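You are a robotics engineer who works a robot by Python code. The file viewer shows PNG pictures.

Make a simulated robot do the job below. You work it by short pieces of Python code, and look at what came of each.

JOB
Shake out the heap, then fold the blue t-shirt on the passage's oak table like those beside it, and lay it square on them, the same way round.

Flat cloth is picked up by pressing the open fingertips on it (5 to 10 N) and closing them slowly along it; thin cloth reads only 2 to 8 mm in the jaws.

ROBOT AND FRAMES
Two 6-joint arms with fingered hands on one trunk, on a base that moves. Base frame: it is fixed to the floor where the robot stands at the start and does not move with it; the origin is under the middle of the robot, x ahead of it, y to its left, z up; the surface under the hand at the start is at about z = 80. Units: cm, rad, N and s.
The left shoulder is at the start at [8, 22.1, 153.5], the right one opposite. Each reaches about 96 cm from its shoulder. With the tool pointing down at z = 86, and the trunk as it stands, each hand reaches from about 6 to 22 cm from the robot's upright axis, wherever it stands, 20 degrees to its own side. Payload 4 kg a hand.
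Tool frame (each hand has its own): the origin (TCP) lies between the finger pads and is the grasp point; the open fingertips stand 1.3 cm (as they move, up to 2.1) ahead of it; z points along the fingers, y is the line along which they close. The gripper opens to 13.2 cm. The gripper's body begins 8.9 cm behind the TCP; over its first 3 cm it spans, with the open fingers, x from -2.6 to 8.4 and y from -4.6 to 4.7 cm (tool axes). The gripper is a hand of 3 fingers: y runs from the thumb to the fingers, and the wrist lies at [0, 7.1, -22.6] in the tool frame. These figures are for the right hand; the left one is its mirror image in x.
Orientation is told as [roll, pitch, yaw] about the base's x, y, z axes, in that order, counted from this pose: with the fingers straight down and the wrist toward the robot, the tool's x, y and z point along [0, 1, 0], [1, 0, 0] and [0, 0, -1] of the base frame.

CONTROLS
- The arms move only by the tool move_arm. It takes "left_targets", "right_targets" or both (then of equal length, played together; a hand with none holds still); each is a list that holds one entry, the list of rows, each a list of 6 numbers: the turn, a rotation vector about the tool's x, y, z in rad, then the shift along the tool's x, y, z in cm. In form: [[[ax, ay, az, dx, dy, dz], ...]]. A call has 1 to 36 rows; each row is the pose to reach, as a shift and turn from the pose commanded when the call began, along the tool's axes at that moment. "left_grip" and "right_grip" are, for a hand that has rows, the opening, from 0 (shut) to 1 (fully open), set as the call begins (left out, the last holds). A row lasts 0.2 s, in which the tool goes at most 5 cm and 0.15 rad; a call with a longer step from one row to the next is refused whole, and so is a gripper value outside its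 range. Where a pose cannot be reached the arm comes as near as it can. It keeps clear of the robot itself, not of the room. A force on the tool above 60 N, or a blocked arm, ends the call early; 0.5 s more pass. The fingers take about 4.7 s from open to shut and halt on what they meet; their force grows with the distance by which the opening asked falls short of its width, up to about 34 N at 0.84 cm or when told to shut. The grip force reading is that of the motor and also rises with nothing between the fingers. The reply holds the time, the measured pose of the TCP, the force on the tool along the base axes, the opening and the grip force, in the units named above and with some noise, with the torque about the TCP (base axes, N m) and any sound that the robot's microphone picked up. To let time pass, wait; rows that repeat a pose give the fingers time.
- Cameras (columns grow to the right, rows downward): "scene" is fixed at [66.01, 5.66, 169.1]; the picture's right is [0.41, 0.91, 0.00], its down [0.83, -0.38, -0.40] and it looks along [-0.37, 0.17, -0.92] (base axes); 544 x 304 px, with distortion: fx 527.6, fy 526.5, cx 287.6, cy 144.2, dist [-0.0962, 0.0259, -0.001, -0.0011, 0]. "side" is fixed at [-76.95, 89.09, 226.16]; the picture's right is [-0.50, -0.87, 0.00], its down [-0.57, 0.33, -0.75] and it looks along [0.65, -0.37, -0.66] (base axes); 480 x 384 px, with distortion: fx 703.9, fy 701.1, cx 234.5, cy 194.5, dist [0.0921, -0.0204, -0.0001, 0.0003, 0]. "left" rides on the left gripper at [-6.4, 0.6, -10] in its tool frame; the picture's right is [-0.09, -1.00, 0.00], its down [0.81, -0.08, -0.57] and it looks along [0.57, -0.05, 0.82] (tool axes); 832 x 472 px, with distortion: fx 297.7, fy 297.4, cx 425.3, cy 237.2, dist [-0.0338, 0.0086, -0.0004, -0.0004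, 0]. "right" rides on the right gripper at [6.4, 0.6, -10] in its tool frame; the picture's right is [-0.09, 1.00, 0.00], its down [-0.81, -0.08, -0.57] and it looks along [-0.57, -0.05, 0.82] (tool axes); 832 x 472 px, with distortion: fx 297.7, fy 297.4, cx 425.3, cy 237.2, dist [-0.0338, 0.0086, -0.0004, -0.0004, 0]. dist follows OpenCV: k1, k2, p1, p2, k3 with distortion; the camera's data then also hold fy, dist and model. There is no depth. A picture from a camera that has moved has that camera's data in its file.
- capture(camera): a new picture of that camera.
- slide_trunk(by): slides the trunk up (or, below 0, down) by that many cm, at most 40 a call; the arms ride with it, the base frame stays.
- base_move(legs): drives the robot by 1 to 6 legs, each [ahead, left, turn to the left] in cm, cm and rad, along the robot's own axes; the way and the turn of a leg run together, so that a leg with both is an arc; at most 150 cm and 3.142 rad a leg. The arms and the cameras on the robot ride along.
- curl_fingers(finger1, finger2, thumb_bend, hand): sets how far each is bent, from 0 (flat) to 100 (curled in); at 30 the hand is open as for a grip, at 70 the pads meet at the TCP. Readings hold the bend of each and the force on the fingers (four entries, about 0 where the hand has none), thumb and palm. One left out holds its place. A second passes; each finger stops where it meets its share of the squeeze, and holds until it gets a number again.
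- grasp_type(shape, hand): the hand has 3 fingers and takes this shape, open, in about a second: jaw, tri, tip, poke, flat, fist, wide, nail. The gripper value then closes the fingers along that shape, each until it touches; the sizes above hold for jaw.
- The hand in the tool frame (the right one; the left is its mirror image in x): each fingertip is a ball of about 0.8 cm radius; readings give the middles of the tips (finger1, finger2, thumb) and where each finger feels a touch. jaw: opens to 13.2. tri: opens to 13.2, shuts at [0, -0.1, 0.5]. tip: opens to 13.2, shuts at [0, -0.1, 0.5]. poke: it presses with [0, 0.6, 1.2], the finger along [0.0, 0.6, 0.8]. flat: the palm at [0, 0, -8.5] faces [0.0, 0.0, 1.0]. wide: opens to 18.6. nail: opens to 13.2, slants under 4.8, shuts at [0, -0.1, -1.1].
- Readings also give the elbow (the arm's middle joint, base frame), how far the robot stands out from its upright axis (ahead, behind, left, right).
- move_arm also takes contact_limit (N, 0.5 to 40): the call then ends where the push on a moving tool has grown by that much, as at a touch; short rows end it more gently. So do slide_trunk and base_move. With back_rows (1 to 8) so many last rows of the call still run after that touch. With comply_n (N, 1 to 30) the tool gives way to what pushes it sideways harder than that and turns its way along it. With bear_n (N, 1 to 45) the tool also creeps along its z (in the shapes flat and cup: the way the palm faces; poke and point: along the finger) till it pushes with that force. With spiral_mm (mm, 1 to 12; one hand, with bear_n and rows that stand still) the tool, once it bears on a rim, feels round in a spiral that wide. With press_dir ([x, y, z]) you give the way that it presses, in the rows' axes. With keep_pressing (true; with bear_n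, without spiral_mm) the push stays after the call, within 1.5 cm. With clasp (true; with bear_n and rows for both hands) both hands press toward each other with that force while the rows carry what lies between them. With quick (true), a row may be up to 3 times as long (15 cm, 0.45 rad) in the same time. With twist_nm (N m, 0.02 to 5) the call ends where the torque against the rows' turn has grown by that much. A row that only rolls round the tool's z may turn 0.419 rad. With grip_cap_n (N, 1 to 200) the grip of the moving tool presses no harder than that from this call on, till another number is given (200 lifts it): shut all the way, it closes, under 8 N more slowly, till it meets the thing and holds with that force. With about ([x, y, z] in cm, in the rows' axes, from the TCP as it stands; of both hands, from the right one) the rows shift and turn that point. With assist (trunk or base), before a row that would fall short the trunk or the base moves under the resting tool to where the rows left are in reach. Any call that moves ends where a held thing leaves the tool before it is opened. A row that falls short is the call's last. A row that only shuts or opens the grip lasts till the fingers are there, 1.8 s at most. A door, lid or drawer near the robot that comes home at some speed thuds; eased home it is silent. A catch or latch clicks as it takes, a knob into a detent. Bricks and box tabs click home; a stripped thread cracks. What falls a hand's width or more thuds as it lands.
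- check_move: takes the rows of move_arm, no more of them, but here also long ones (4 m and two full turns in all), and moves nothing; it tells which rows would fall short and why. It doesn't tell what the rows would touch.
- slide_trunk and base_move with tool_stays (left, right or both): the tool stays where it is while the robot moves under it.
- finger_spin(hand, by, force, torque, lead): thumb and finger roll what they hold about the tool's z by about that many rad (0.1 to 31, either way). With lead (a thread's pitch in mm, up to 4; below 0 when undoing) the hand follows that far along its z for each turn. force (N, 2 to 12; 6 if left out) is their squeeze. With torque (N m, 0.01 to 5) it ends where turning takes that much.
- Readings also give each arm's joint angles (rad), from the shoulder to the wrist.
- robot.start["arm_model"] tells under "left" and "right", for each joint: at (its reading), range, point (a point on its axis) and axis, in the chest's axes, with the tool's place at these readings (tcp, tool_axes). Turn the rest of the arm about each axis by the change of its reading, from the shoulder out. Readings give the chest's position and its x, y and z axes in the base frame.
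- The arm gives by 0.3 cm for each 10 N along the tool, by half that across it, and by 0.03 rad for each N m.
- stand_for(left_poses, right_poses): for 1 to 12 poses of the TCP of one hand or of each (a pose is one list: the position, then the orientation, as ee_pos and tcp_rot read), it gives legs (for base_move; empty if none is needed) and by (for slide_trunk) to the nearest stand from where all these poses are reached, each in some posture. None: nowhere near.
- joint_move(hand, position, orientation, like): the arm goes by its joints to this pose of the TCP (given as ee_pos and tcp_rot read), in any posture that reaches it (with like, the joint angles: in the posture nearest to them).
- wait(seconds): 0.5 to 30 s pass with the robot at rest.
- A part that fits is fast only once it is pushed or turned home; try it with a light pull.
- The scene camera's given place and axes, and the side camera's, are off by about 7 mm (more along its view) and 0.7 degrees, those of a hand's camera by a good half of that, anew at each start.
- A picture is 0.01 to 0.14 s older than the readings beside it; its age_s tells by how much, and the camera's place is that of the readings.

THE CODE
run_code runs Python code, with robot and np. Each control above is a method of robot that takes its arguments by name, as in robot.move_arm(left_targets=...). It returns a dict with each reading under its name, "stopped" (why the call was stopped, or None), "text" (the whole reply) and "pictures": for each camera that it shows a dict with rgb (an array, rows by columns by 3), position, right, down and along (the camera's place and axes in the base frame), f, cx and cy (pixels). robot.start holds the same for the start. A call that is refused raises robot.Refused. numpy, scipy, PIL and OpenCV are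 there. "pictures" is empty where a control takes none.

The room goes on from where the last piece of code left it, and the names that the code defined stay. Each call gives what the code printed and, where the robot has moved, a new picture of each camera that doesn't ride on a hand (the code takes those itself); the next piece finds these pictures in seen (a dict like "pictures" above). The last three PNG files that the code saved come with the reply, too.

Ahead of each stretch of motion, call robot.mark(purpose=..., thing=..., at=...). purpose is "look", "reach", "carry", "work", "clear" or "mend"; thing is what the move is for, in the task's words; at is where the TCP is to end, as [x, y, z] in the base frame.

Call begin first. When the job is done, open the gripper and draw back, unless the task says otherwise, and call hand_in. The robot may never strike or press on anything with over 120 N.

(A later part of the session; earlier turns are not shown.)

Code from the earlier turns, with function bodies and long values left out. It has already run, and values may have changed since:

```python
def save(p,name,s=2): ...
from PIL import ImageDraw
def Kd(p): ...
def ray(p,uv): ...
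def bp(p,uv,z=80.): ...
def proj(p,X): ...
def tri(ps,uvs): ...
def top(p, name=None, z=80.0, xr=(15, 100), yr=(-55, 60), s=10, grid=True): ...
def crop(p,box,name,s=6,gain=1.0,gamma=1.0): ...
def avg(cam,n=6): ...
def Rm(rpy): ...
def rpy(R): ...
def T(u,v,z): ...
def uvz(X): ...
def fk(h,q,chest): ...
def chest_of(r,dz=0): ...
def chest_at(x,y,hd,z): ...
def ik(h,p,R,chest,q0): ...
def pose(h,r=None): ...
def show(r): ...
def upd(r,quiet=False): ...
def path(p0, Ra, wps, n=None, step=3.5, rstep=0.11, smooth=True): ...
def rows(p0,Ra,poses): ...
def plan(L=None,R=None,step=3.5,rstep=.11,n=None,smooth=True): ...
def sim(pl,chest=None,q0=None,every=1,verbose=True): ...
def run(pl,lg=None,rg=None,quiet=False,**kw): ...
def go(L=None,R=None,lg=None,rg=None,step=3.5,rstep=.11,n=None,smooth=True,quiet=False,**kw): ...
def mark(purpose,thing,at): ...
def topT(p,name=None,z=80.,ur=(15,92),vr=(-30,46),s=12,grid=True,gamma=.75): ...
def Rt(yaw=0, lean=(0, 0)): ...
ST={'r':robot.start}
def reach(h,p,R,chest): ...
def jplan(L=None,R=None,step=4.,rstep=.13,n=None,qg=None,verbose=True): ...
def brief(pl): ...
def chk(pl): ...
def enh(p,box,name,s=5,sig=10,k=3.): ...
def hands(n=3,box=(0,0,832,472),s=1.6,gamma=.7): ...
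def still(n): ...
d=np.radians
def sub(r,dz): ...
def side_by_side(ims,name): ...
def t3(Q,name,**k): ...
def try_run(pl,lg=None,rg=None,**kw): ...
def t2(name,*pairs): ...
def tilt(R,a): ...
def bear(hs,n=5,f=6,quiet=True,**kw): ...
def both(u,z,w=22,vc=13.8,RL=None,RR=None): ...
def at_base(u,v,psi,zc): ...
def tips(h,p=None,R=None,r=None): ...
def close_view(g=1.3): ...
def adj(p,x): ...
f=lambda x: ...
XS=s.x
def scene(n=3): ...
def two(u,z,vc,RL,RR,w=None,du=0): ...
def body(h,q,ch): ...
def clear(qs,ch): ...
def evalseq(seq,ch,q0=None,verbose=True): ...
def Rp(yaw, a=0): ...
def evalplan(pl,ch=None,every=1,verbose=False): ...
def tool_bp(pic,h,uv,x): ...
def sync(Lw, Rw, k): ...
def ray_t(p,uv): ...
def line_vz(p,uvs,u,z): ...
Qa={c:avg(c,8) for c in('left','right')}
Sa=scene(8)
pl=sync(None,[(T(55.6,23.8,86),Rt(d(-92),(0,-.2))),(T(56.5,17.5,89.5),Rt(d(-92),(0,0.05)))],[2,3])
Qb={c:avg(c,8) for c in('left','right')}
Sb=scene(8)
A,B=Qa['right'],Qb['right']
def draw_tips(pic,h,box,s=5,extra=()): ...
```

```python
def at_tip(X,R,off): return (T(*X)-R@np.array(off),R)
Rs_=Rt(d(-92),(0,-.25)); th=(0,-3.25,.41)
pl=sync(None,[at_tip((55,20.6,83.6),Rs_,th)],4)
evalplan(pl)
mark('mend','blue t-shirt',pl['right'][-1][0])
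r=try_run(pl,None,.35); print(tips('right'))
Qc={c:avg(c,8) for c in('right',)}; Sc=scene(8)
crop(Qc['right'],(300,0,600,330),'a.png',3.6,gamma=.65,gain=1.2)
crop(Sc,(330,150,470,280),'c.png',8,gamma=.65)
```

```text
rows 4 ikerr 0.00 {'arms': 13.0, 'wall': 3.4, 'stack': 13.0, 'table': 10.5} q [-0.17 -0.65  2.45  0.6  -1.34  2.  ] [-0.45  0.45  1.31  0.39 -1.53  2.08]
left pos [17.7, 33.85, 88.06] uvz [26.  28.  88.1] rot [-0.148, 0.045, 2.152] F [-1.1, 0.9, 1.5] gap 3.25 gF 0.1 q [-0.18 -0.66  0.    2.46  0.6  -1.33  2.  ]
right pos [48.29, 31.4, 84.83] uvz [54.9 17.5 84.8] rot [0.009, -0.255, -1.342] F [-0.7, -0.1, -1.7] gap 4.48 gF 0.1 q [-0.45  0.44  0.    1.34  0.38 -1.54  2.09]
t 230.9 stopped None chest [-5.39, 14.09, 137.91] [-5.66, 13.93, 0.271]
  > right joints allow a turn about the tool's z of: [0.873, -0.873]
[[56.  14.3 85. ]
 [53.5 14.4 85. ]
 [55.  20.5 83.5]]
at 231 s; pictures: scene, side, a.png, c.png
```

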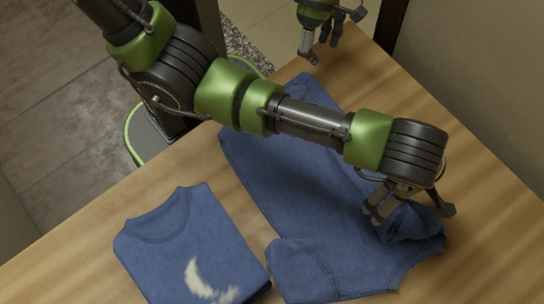

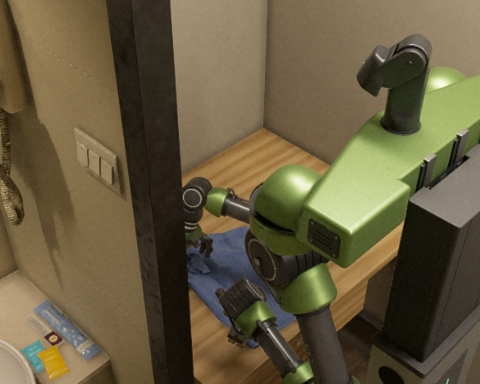

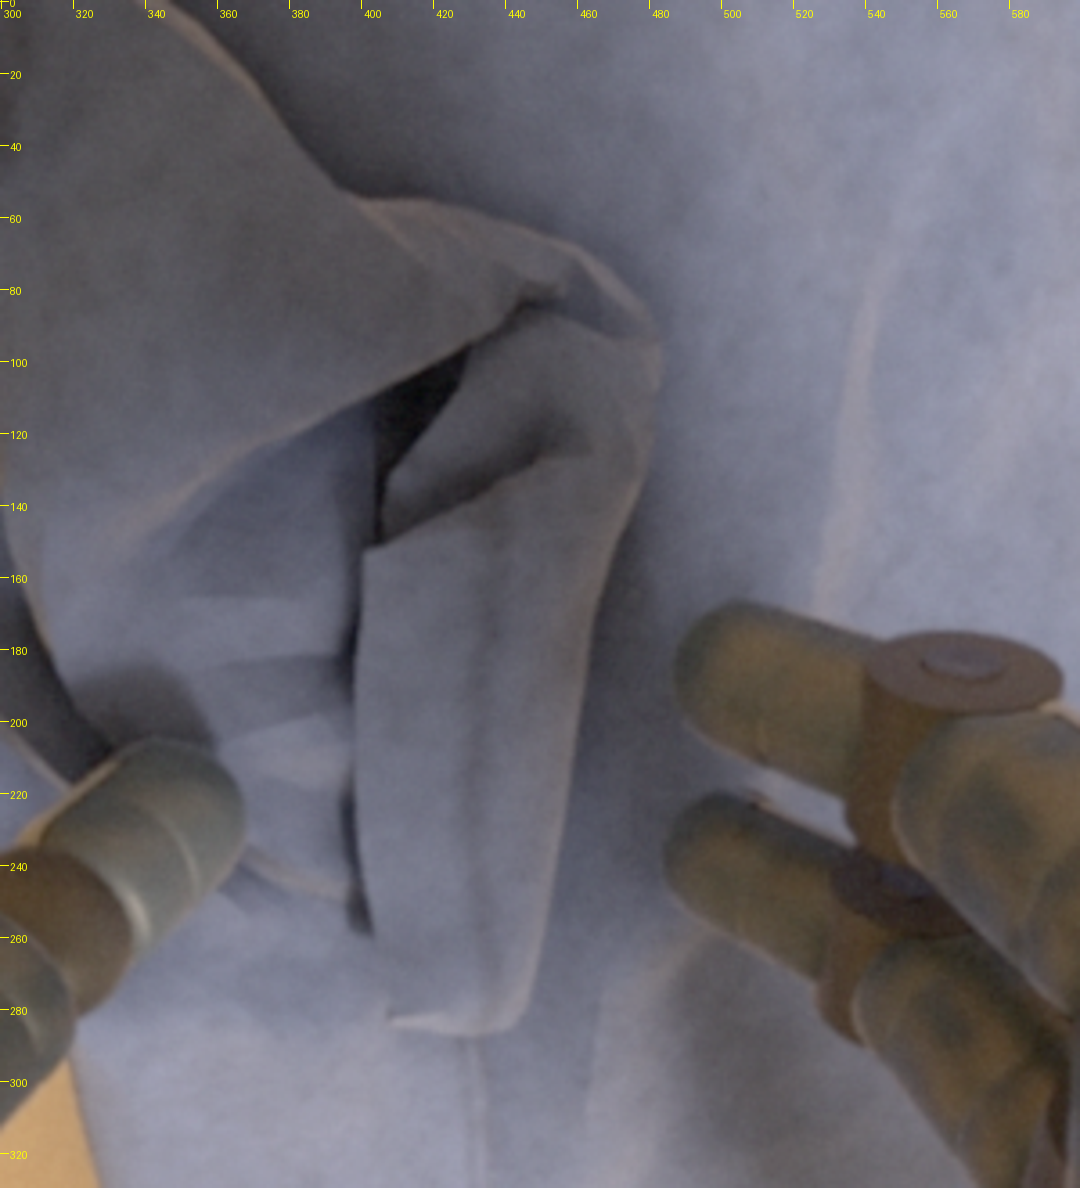

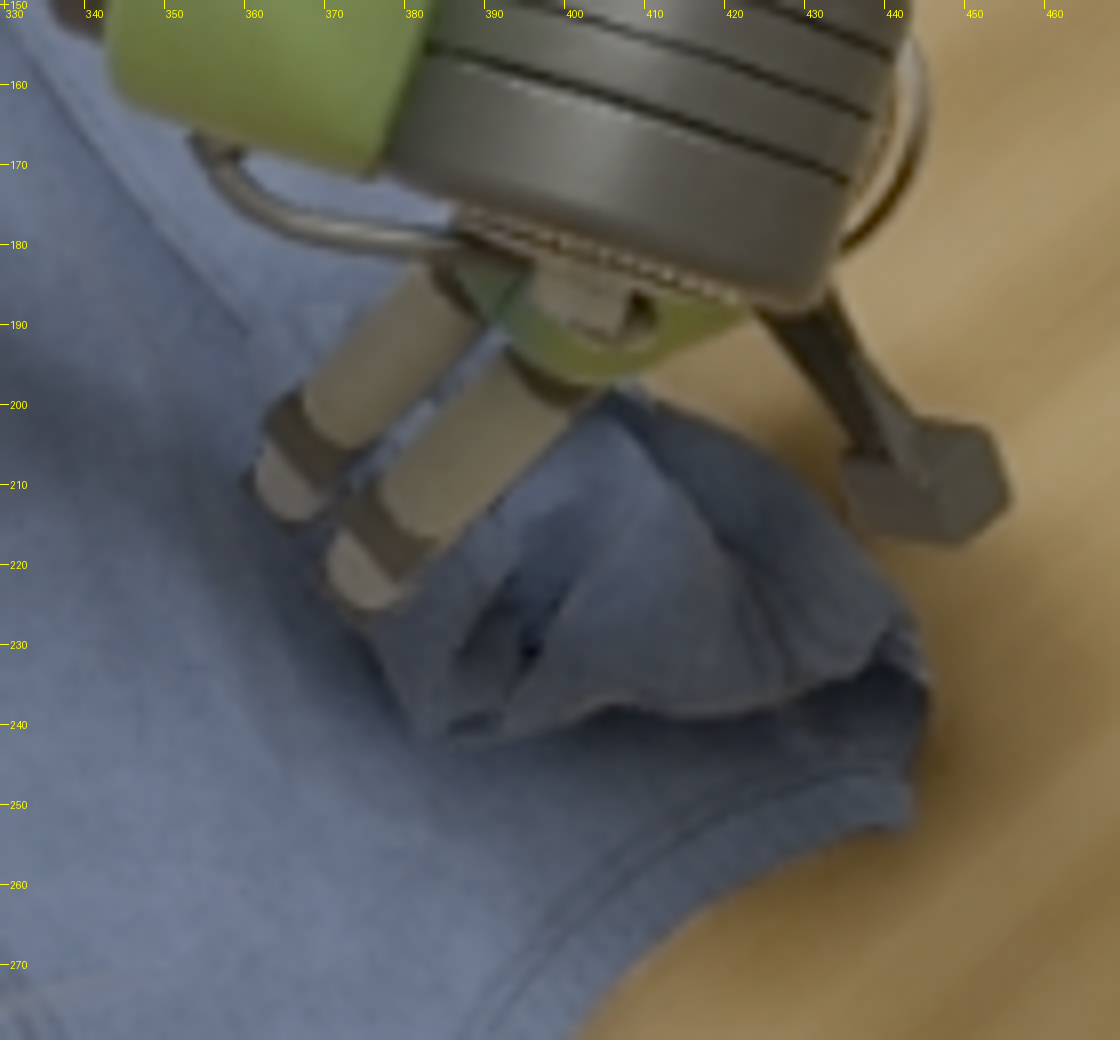

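```python
C=Qc['right']; print(uvz(C['position']))
for n,b,c in[('cuff upper',(426,150),(401,152)),('cuff lower',(424,246),(407,282)),('fold lower',(455,250),(444,283)),('tip',(494,108),(483,92)),('crease',(468,101),(446,83)),('inner',(437,117),(403,111)),('ridge',(380,142),(335,150)),('armpit',(421,221),(397,250)),('mid',(434,136),(407,133))]:
    t2(n,(B,b),(C,c))
```

```text
[61.3 19.3 94.8]
cuff upper [57.4 17.8 83. ] [0.02, 0.02]
cuff lower [50.8 18.7 83.3] [0.02, 0.02]
fold lower [50.  16.7 83.2] [0.15, 0.15]
tip [59.  13.8 82.2] [0.07, 0.07]
crease [59.4 15.2 81.6] [0.01, 0.01]
inner [58.5 17.  80.6] [0.05, 0.05]
ridge [58.1 20.2 83.2] [0.04, 0.04]
armpit [52.2 18.8 82.2] [0.02, 0.02]
mid [57.9 17.3 82.2] [0.0, 0.0]
at 231 s; pictures: none, as the robot has not moved
```

```python
pl=sync(None,[at_tip((55,19.9,82.5),Rs_,th),at_tip((55,17.8,82.4),Rs_,th),at_tip((55,16.2,83.2),Rs_,th),at_tip((55,15.0,83.9),Rs_,th)],[2,3,2,2])
r=try_run(pl); print(tips('right'))
Qd={c:avg(c,6) for c in('right',)}; Sd=scene(6)
crop(Qd['right'],(220,0,600,330),'a.png',3.2,gamma=.65,gain=1.2)
crop(Sd,(330,150,470,280),'c.png',8,gamma=.65)
```

```text
left pos [17.71, 33.82, 88.06] uvz [26.  27.9 88.1] rot [-0.148, 0.045, 2.152] F [-1.0, 0.9, 1.9] gap 3.25 gF 0.0 q [-0.18 -0.66  0.    2.46  0.6  -1.33  2.  ]
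right pos [49.84, 25.96, 85.04] uvz [54.9 11.9 85. ] rot [0.012, -0.248, -1.344] F [-0.3, 0.2, -1.3] gap 4.48 gF 0.1 q [-0.35  0.37  0.    1.44  0.41 -1.61  2.02]
t 233.2 stopped None chest [-5.38, 14.04, 137.91] [-5.66, 13.93, 0.271]
  > right joints allow a turn about the tool's z of: [0.873, -0.698]
[[56.   8.7 85.2]
 [53.6  8.8 85.2]
 [55.  14.9 83.8]]
at 233 s; pictures: scene, side, a.png, c.png
```

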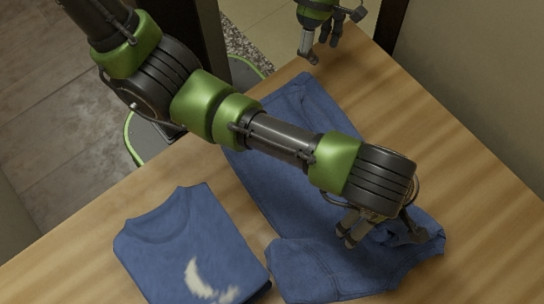

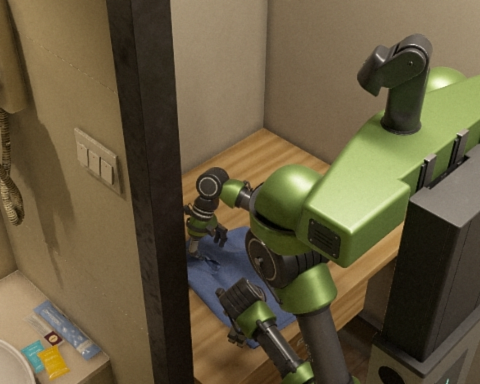

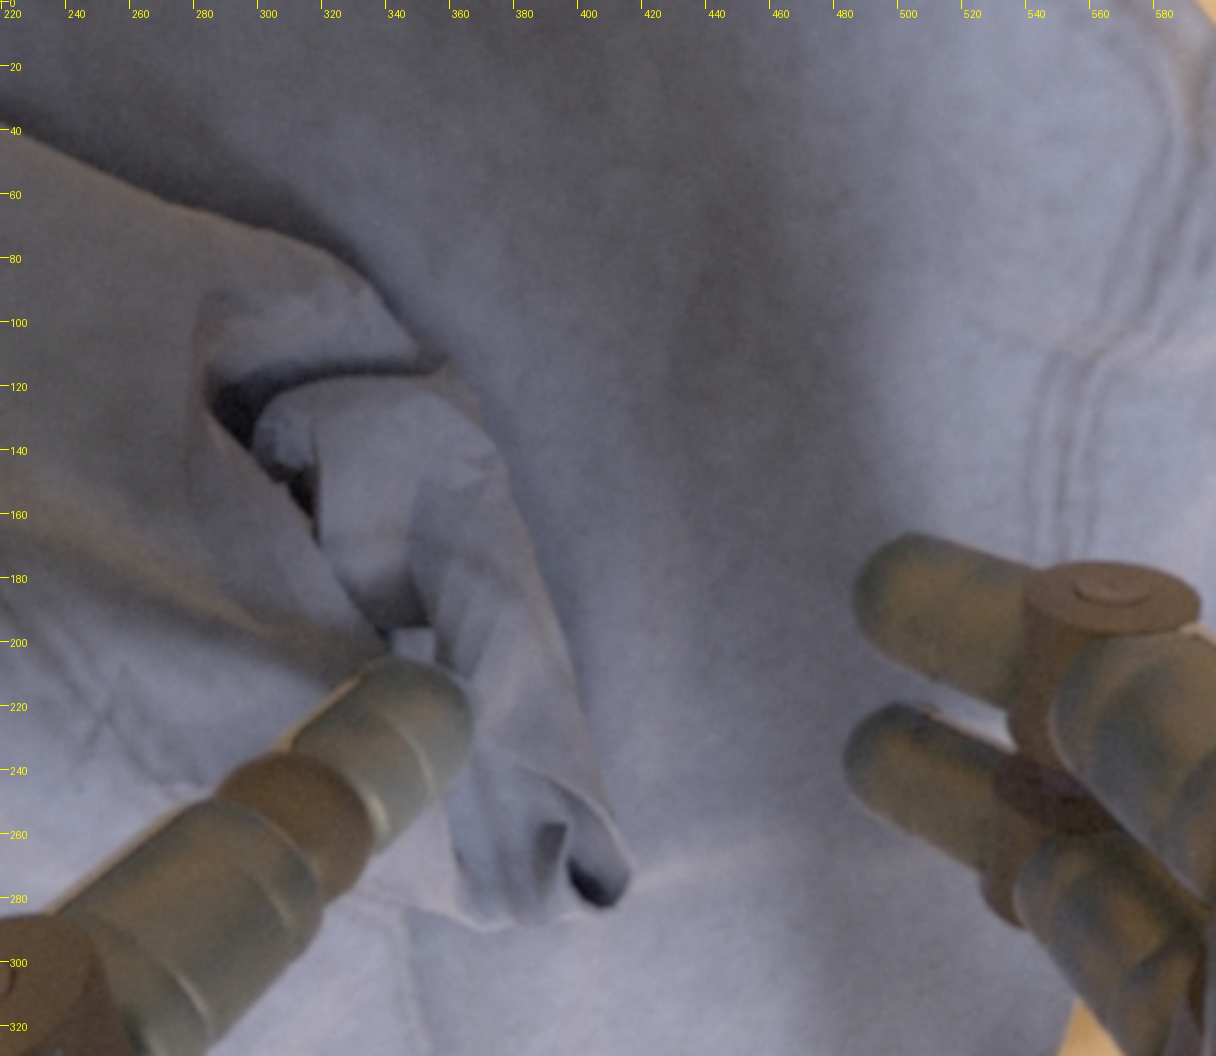

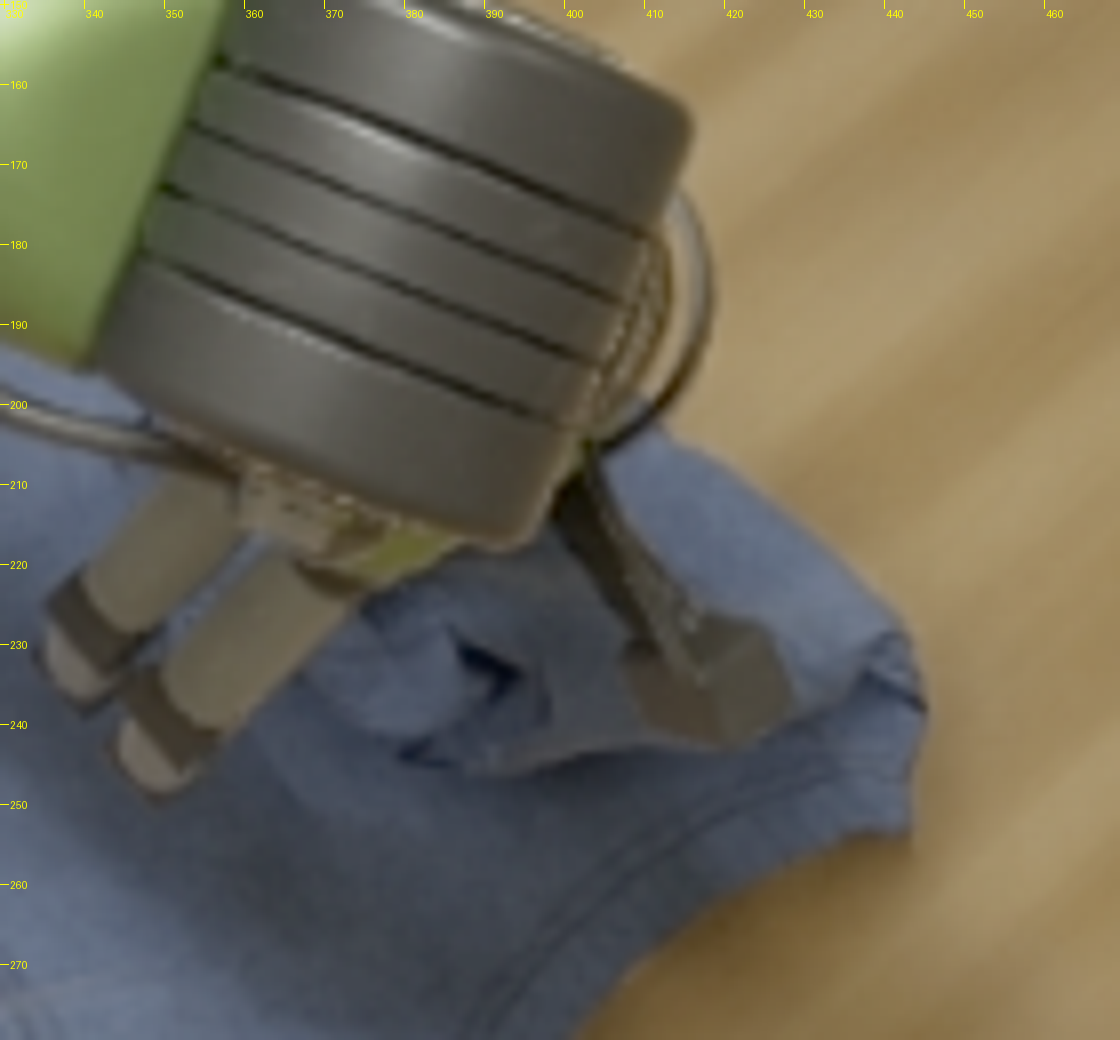

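```python
pl=sync(None,[at_tip((55.2,12.6,84.0),Rs_,th)],3)
r=try_run(pl); print(tips('right'))
Qd={c:avg(c,6) for c in('right',)}; Sd=scene(6)
crop(Qd['right'],(100,0,520,360),'a.png',3.0,gamma=.65,gain=1.2)
topT(Sd,'c.png',z=80.8,ur=(15,75),vr=(-10,44),s=16)
```

```text
left pos [17.7, 33.82, 88.07] uvz [26.  28.  88.1] rot [-0.148, 0.045, 2.152] F [-0.8, 0.6, 1.4] gap 3.25 gF 0.1 q [-0.18 -0.66  0.    2.46  0.6  -1.33  2.  ]
right pos [50.59, 23.84, 85.22] uvz [55.1  9.6 85.2] rot [0.012, -0.248, -1.335] F [-0.5, -0.5, -1.7] gap 4.48 gF 0.1 q [-0.3   0.35  0.    1.47  0.42 -1.64  1.98]
t 234.3 stopped None chest [-5.38, 14.03, 137.91] [-5.66, 13.93, 0.271]
  > right joints allow a turn about the tool's z of: [1.047, -0.698]
[[56.2  6.4 85.4]
 [53.8  6.5 85.4]
 [55.2 12.6 84. ]]
at 234 s; pictures: scene, side, a.png, c.png
```

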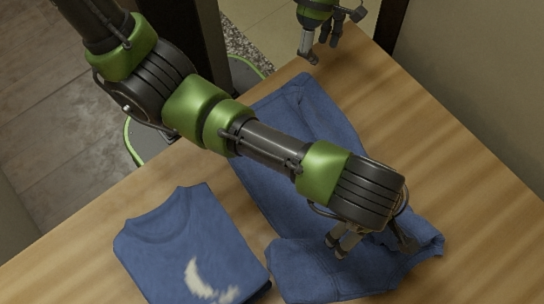

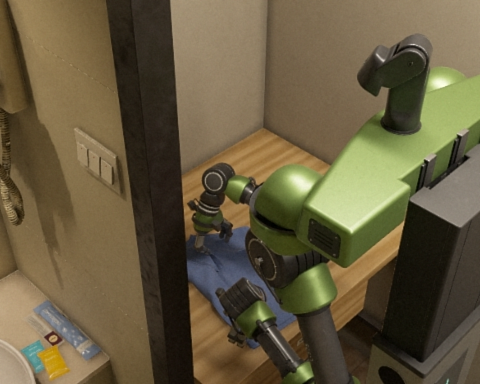

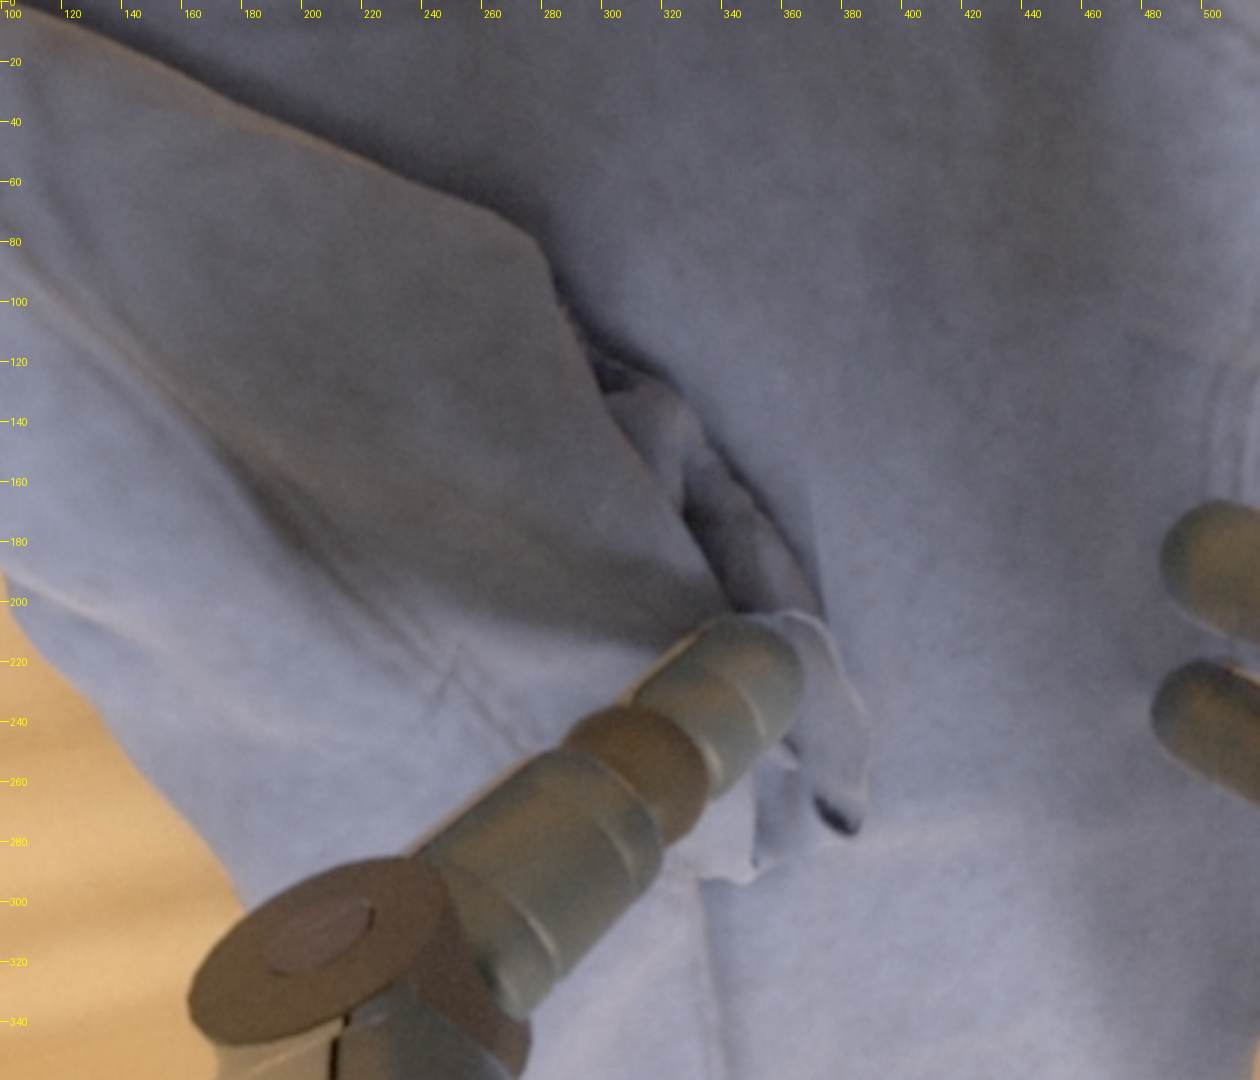

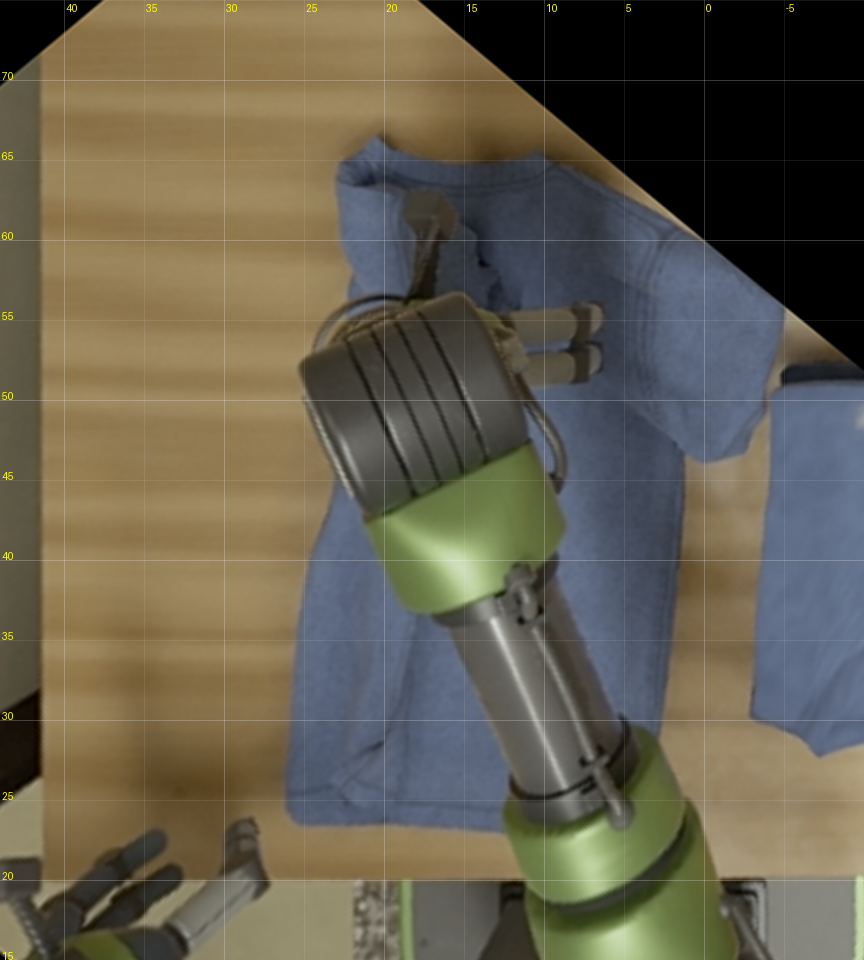

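```python
pl=sync(None,[at_tip((55.2,12.8,83.9),Rs_,(0,-.85,.41))],8)
r=try_run(pl,None,0); print(tips('right'))
Qd={c:avg(c,6) for c in('right',)}; Sd=scene(6)
crop(Qd['right'],(170,0,590,360),'a.png',3.0,gamma=.65,gain=1.2)
```

```text
left pos [17.7, 33.82, 88.07] uvz [26.  28.  88.1] rot [-0.148, 0.045, 2.152] F [-1.2, 0.7, 1.7] gap 3.25 gF 0.1 q [-0.18 -0.66  0.    2.46  0.6  -1.33  2.  ]
right pos [50.05, 26.18, 84.53] uvz [55.2 12.  84.5] rot [0.005, -0.248, -1.34] F [-0.4, -0.9, -2.1] gap 0.0 gF 3.3 q [-0.35  0.38  0.    1.41  0.41 -1.6   2.01]
t 236.5 stopped None chest [-5.38, 14.04, 137.91] [-5.66, 13.93, 0.271]
  > right joints allow a turn about the tool's z of: [0.873, -0.698]
[[56.4 11.4 84.1]
 [53.9 11.5 84. ]
 [55.3 12.4 84. ]]
at 237 s; pictures: scene, side, a.png
```

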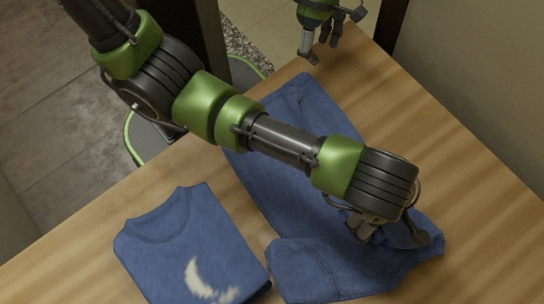

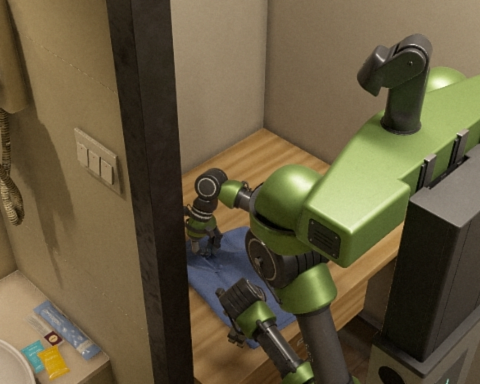

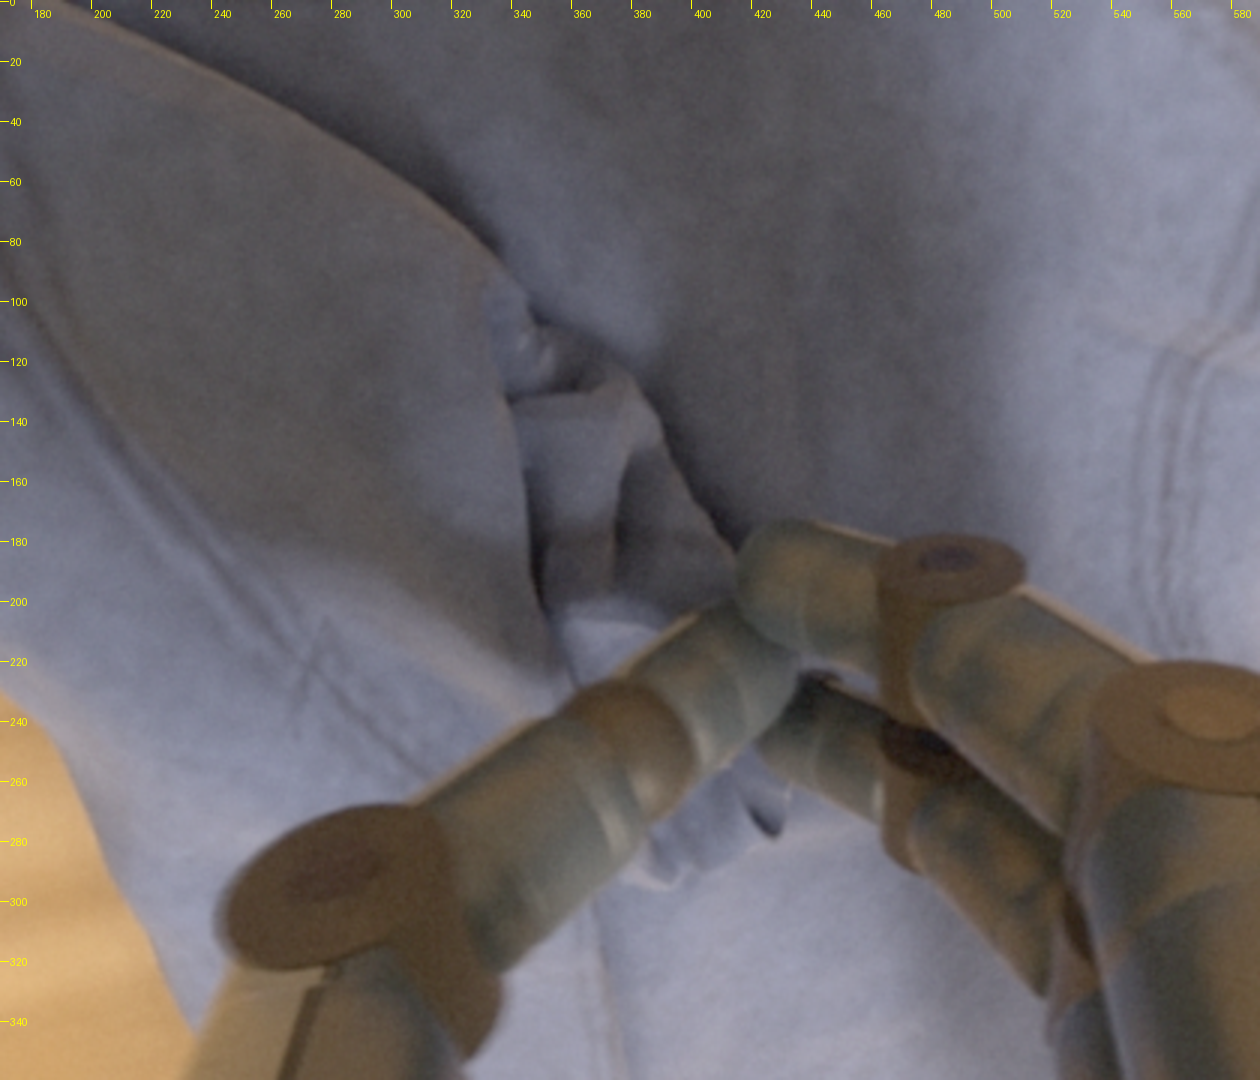

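```python
pl=sync(None,[(T(55,10.5,87.5),Rt(d(-92),(0,-.1))),(T(53,7,93),Rt(d(-92),(0,.3)))],[2,3])
mark('clear','blue t-shirt',T(53,7,93))
r=try_run(pl,None,.3)
Qe={c:avg(c,6) for c in('right',)}; Se=scene(6)
crop(Qe['right'],(200,0,560,360),'a.png',3.2,gamma=.65,gain=1.2)
topT(Se,'c.png',z=80.8,ur=(15,75),vr=(-10,44),s=16)
topT(Qe['right'],'b.png',z=80.8,ur=(15,75),vr=(-10,44),s=16)
```

```text
left pos [17.71, 33.78, 88.07] uvz [26.  27.9 88.1] rot [-0.148, 0.045, 2.152] F [-0.8, 0.3, 1.6] gap 3.25 gF 0.1 q [-0.18 -0.66  0.    2.46  0.6  -1.33  2.  ]
right pos [49.26, 20.71, 93.01] uvz [53.  7. 93.] rot [-0.014, 0.298, -1.344] F [0.3, -0.2, 0.5] gap 3.86 gF 0.1 q [-0.01  0.26  0.    1.72  1.02 -1.75  1.95]
t 239.3 stopped None chest [-5.39, 13.97, 137.91] [-5.66, 13.93, 0.271]
  > right joints allow a turn about the tool's z of: [1.047, -0.349]
at 239 s; pictures: scene, side, a.png, c.png, b.png
```

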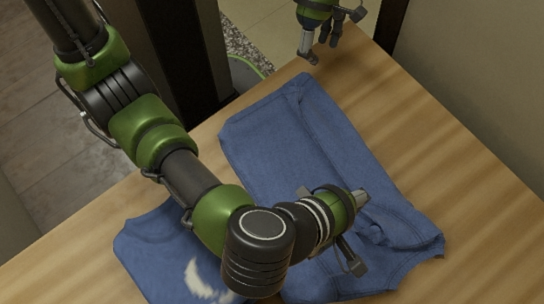

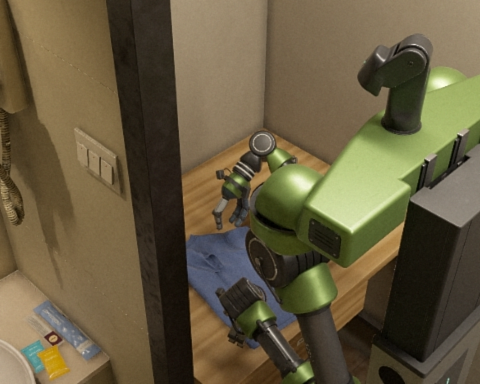

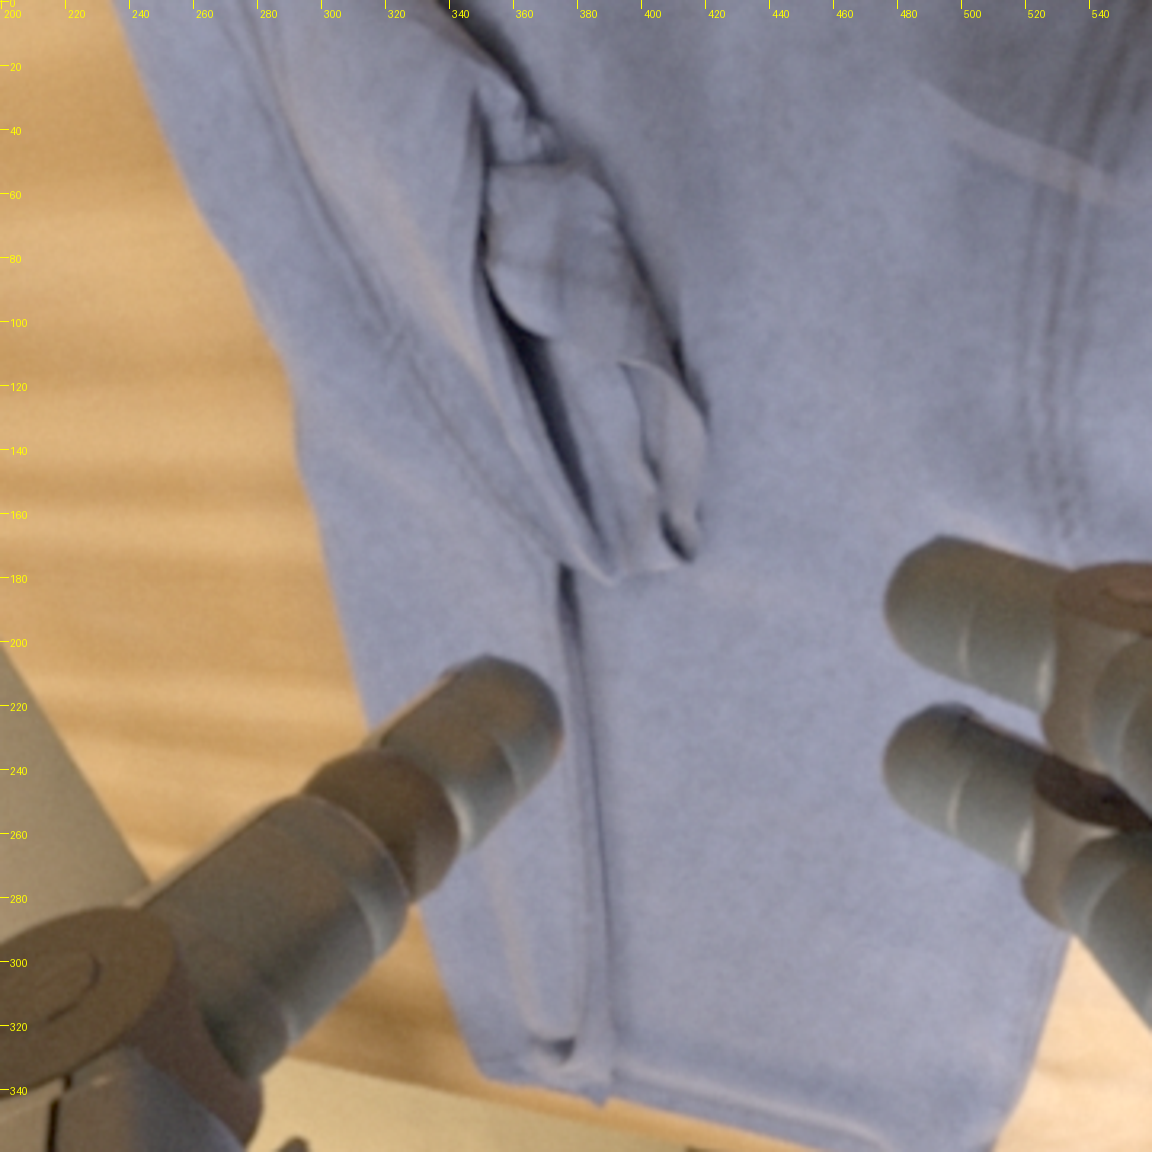

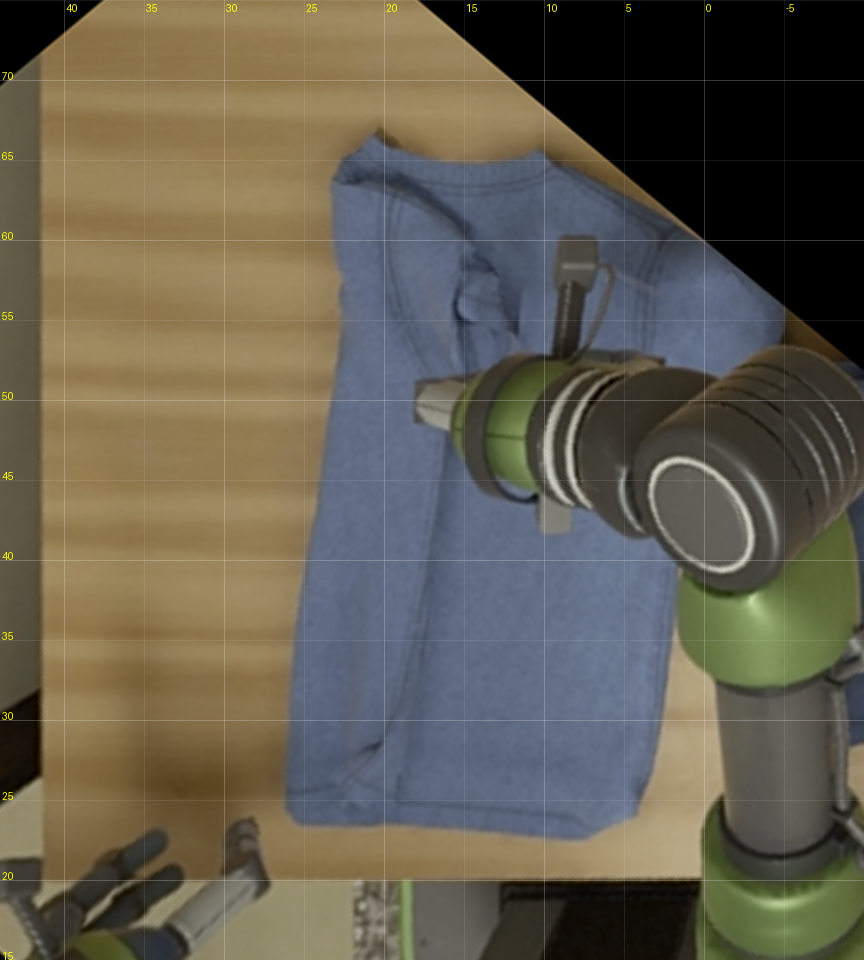

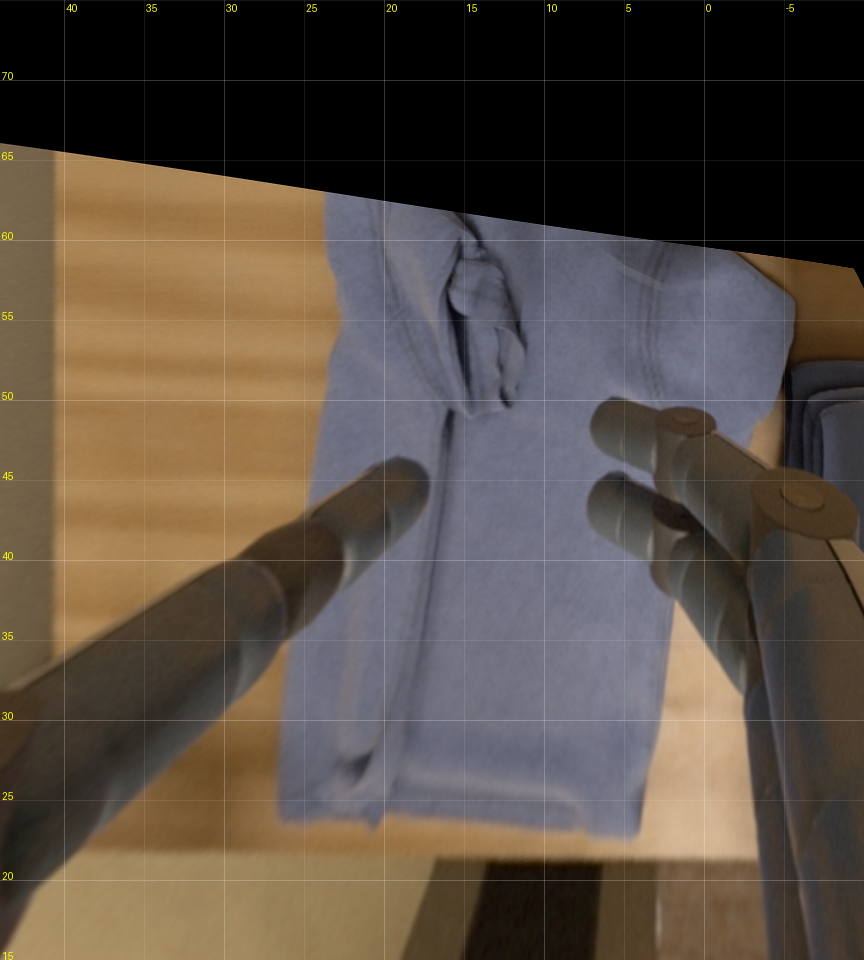

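```python
D,E=Qd['right'],Qe['right']; print(uvz(D['position']),uvz(E['position']))
for n,a,b in[('hole',(426,275),(412,173)),('upper L',(340,134),(352,52)),('upper R',(378,125),(380,50)),('low',(391,295),(389,181)),('seam mark',(273,222),(322,106)),('armpit',(367,297),(376,176)),('top',(345,103),(365,35))]:
    t2(n,(D,a),(E,b))
crop(E,(320,10,450,200),'a.png',6.5,gamma=.75,gain=1.2)
sd=avg('side',12); crop(sd,(180,220,260,300),'b.png',12,gamma=.75)
crop(Se,(340,190,430,270),'c.png',11,gamma=.65)
```

```text
[61.6 13.7 94.4] [ 59.4   3.3 102.4]
hole [50.2 12.  81.9] [0.03, 0.03]
upper L [58.8 14.4 82.6] [0.03, 0.03]
upper R [58.7 12.9 81.7] [0.04, 0.04]
low [49.5 14.2 81.9] [0.07, 0.07]
seam mark [55.7 18.2 82.1] [0.04, 0.04]
armpit [49.8 15.4 81.8] [0.16, 0.16]
top [59.6 13.9 81.2] [0.02, 0.02]
at 239 s; pictures: a.png, b.png, c.png
```

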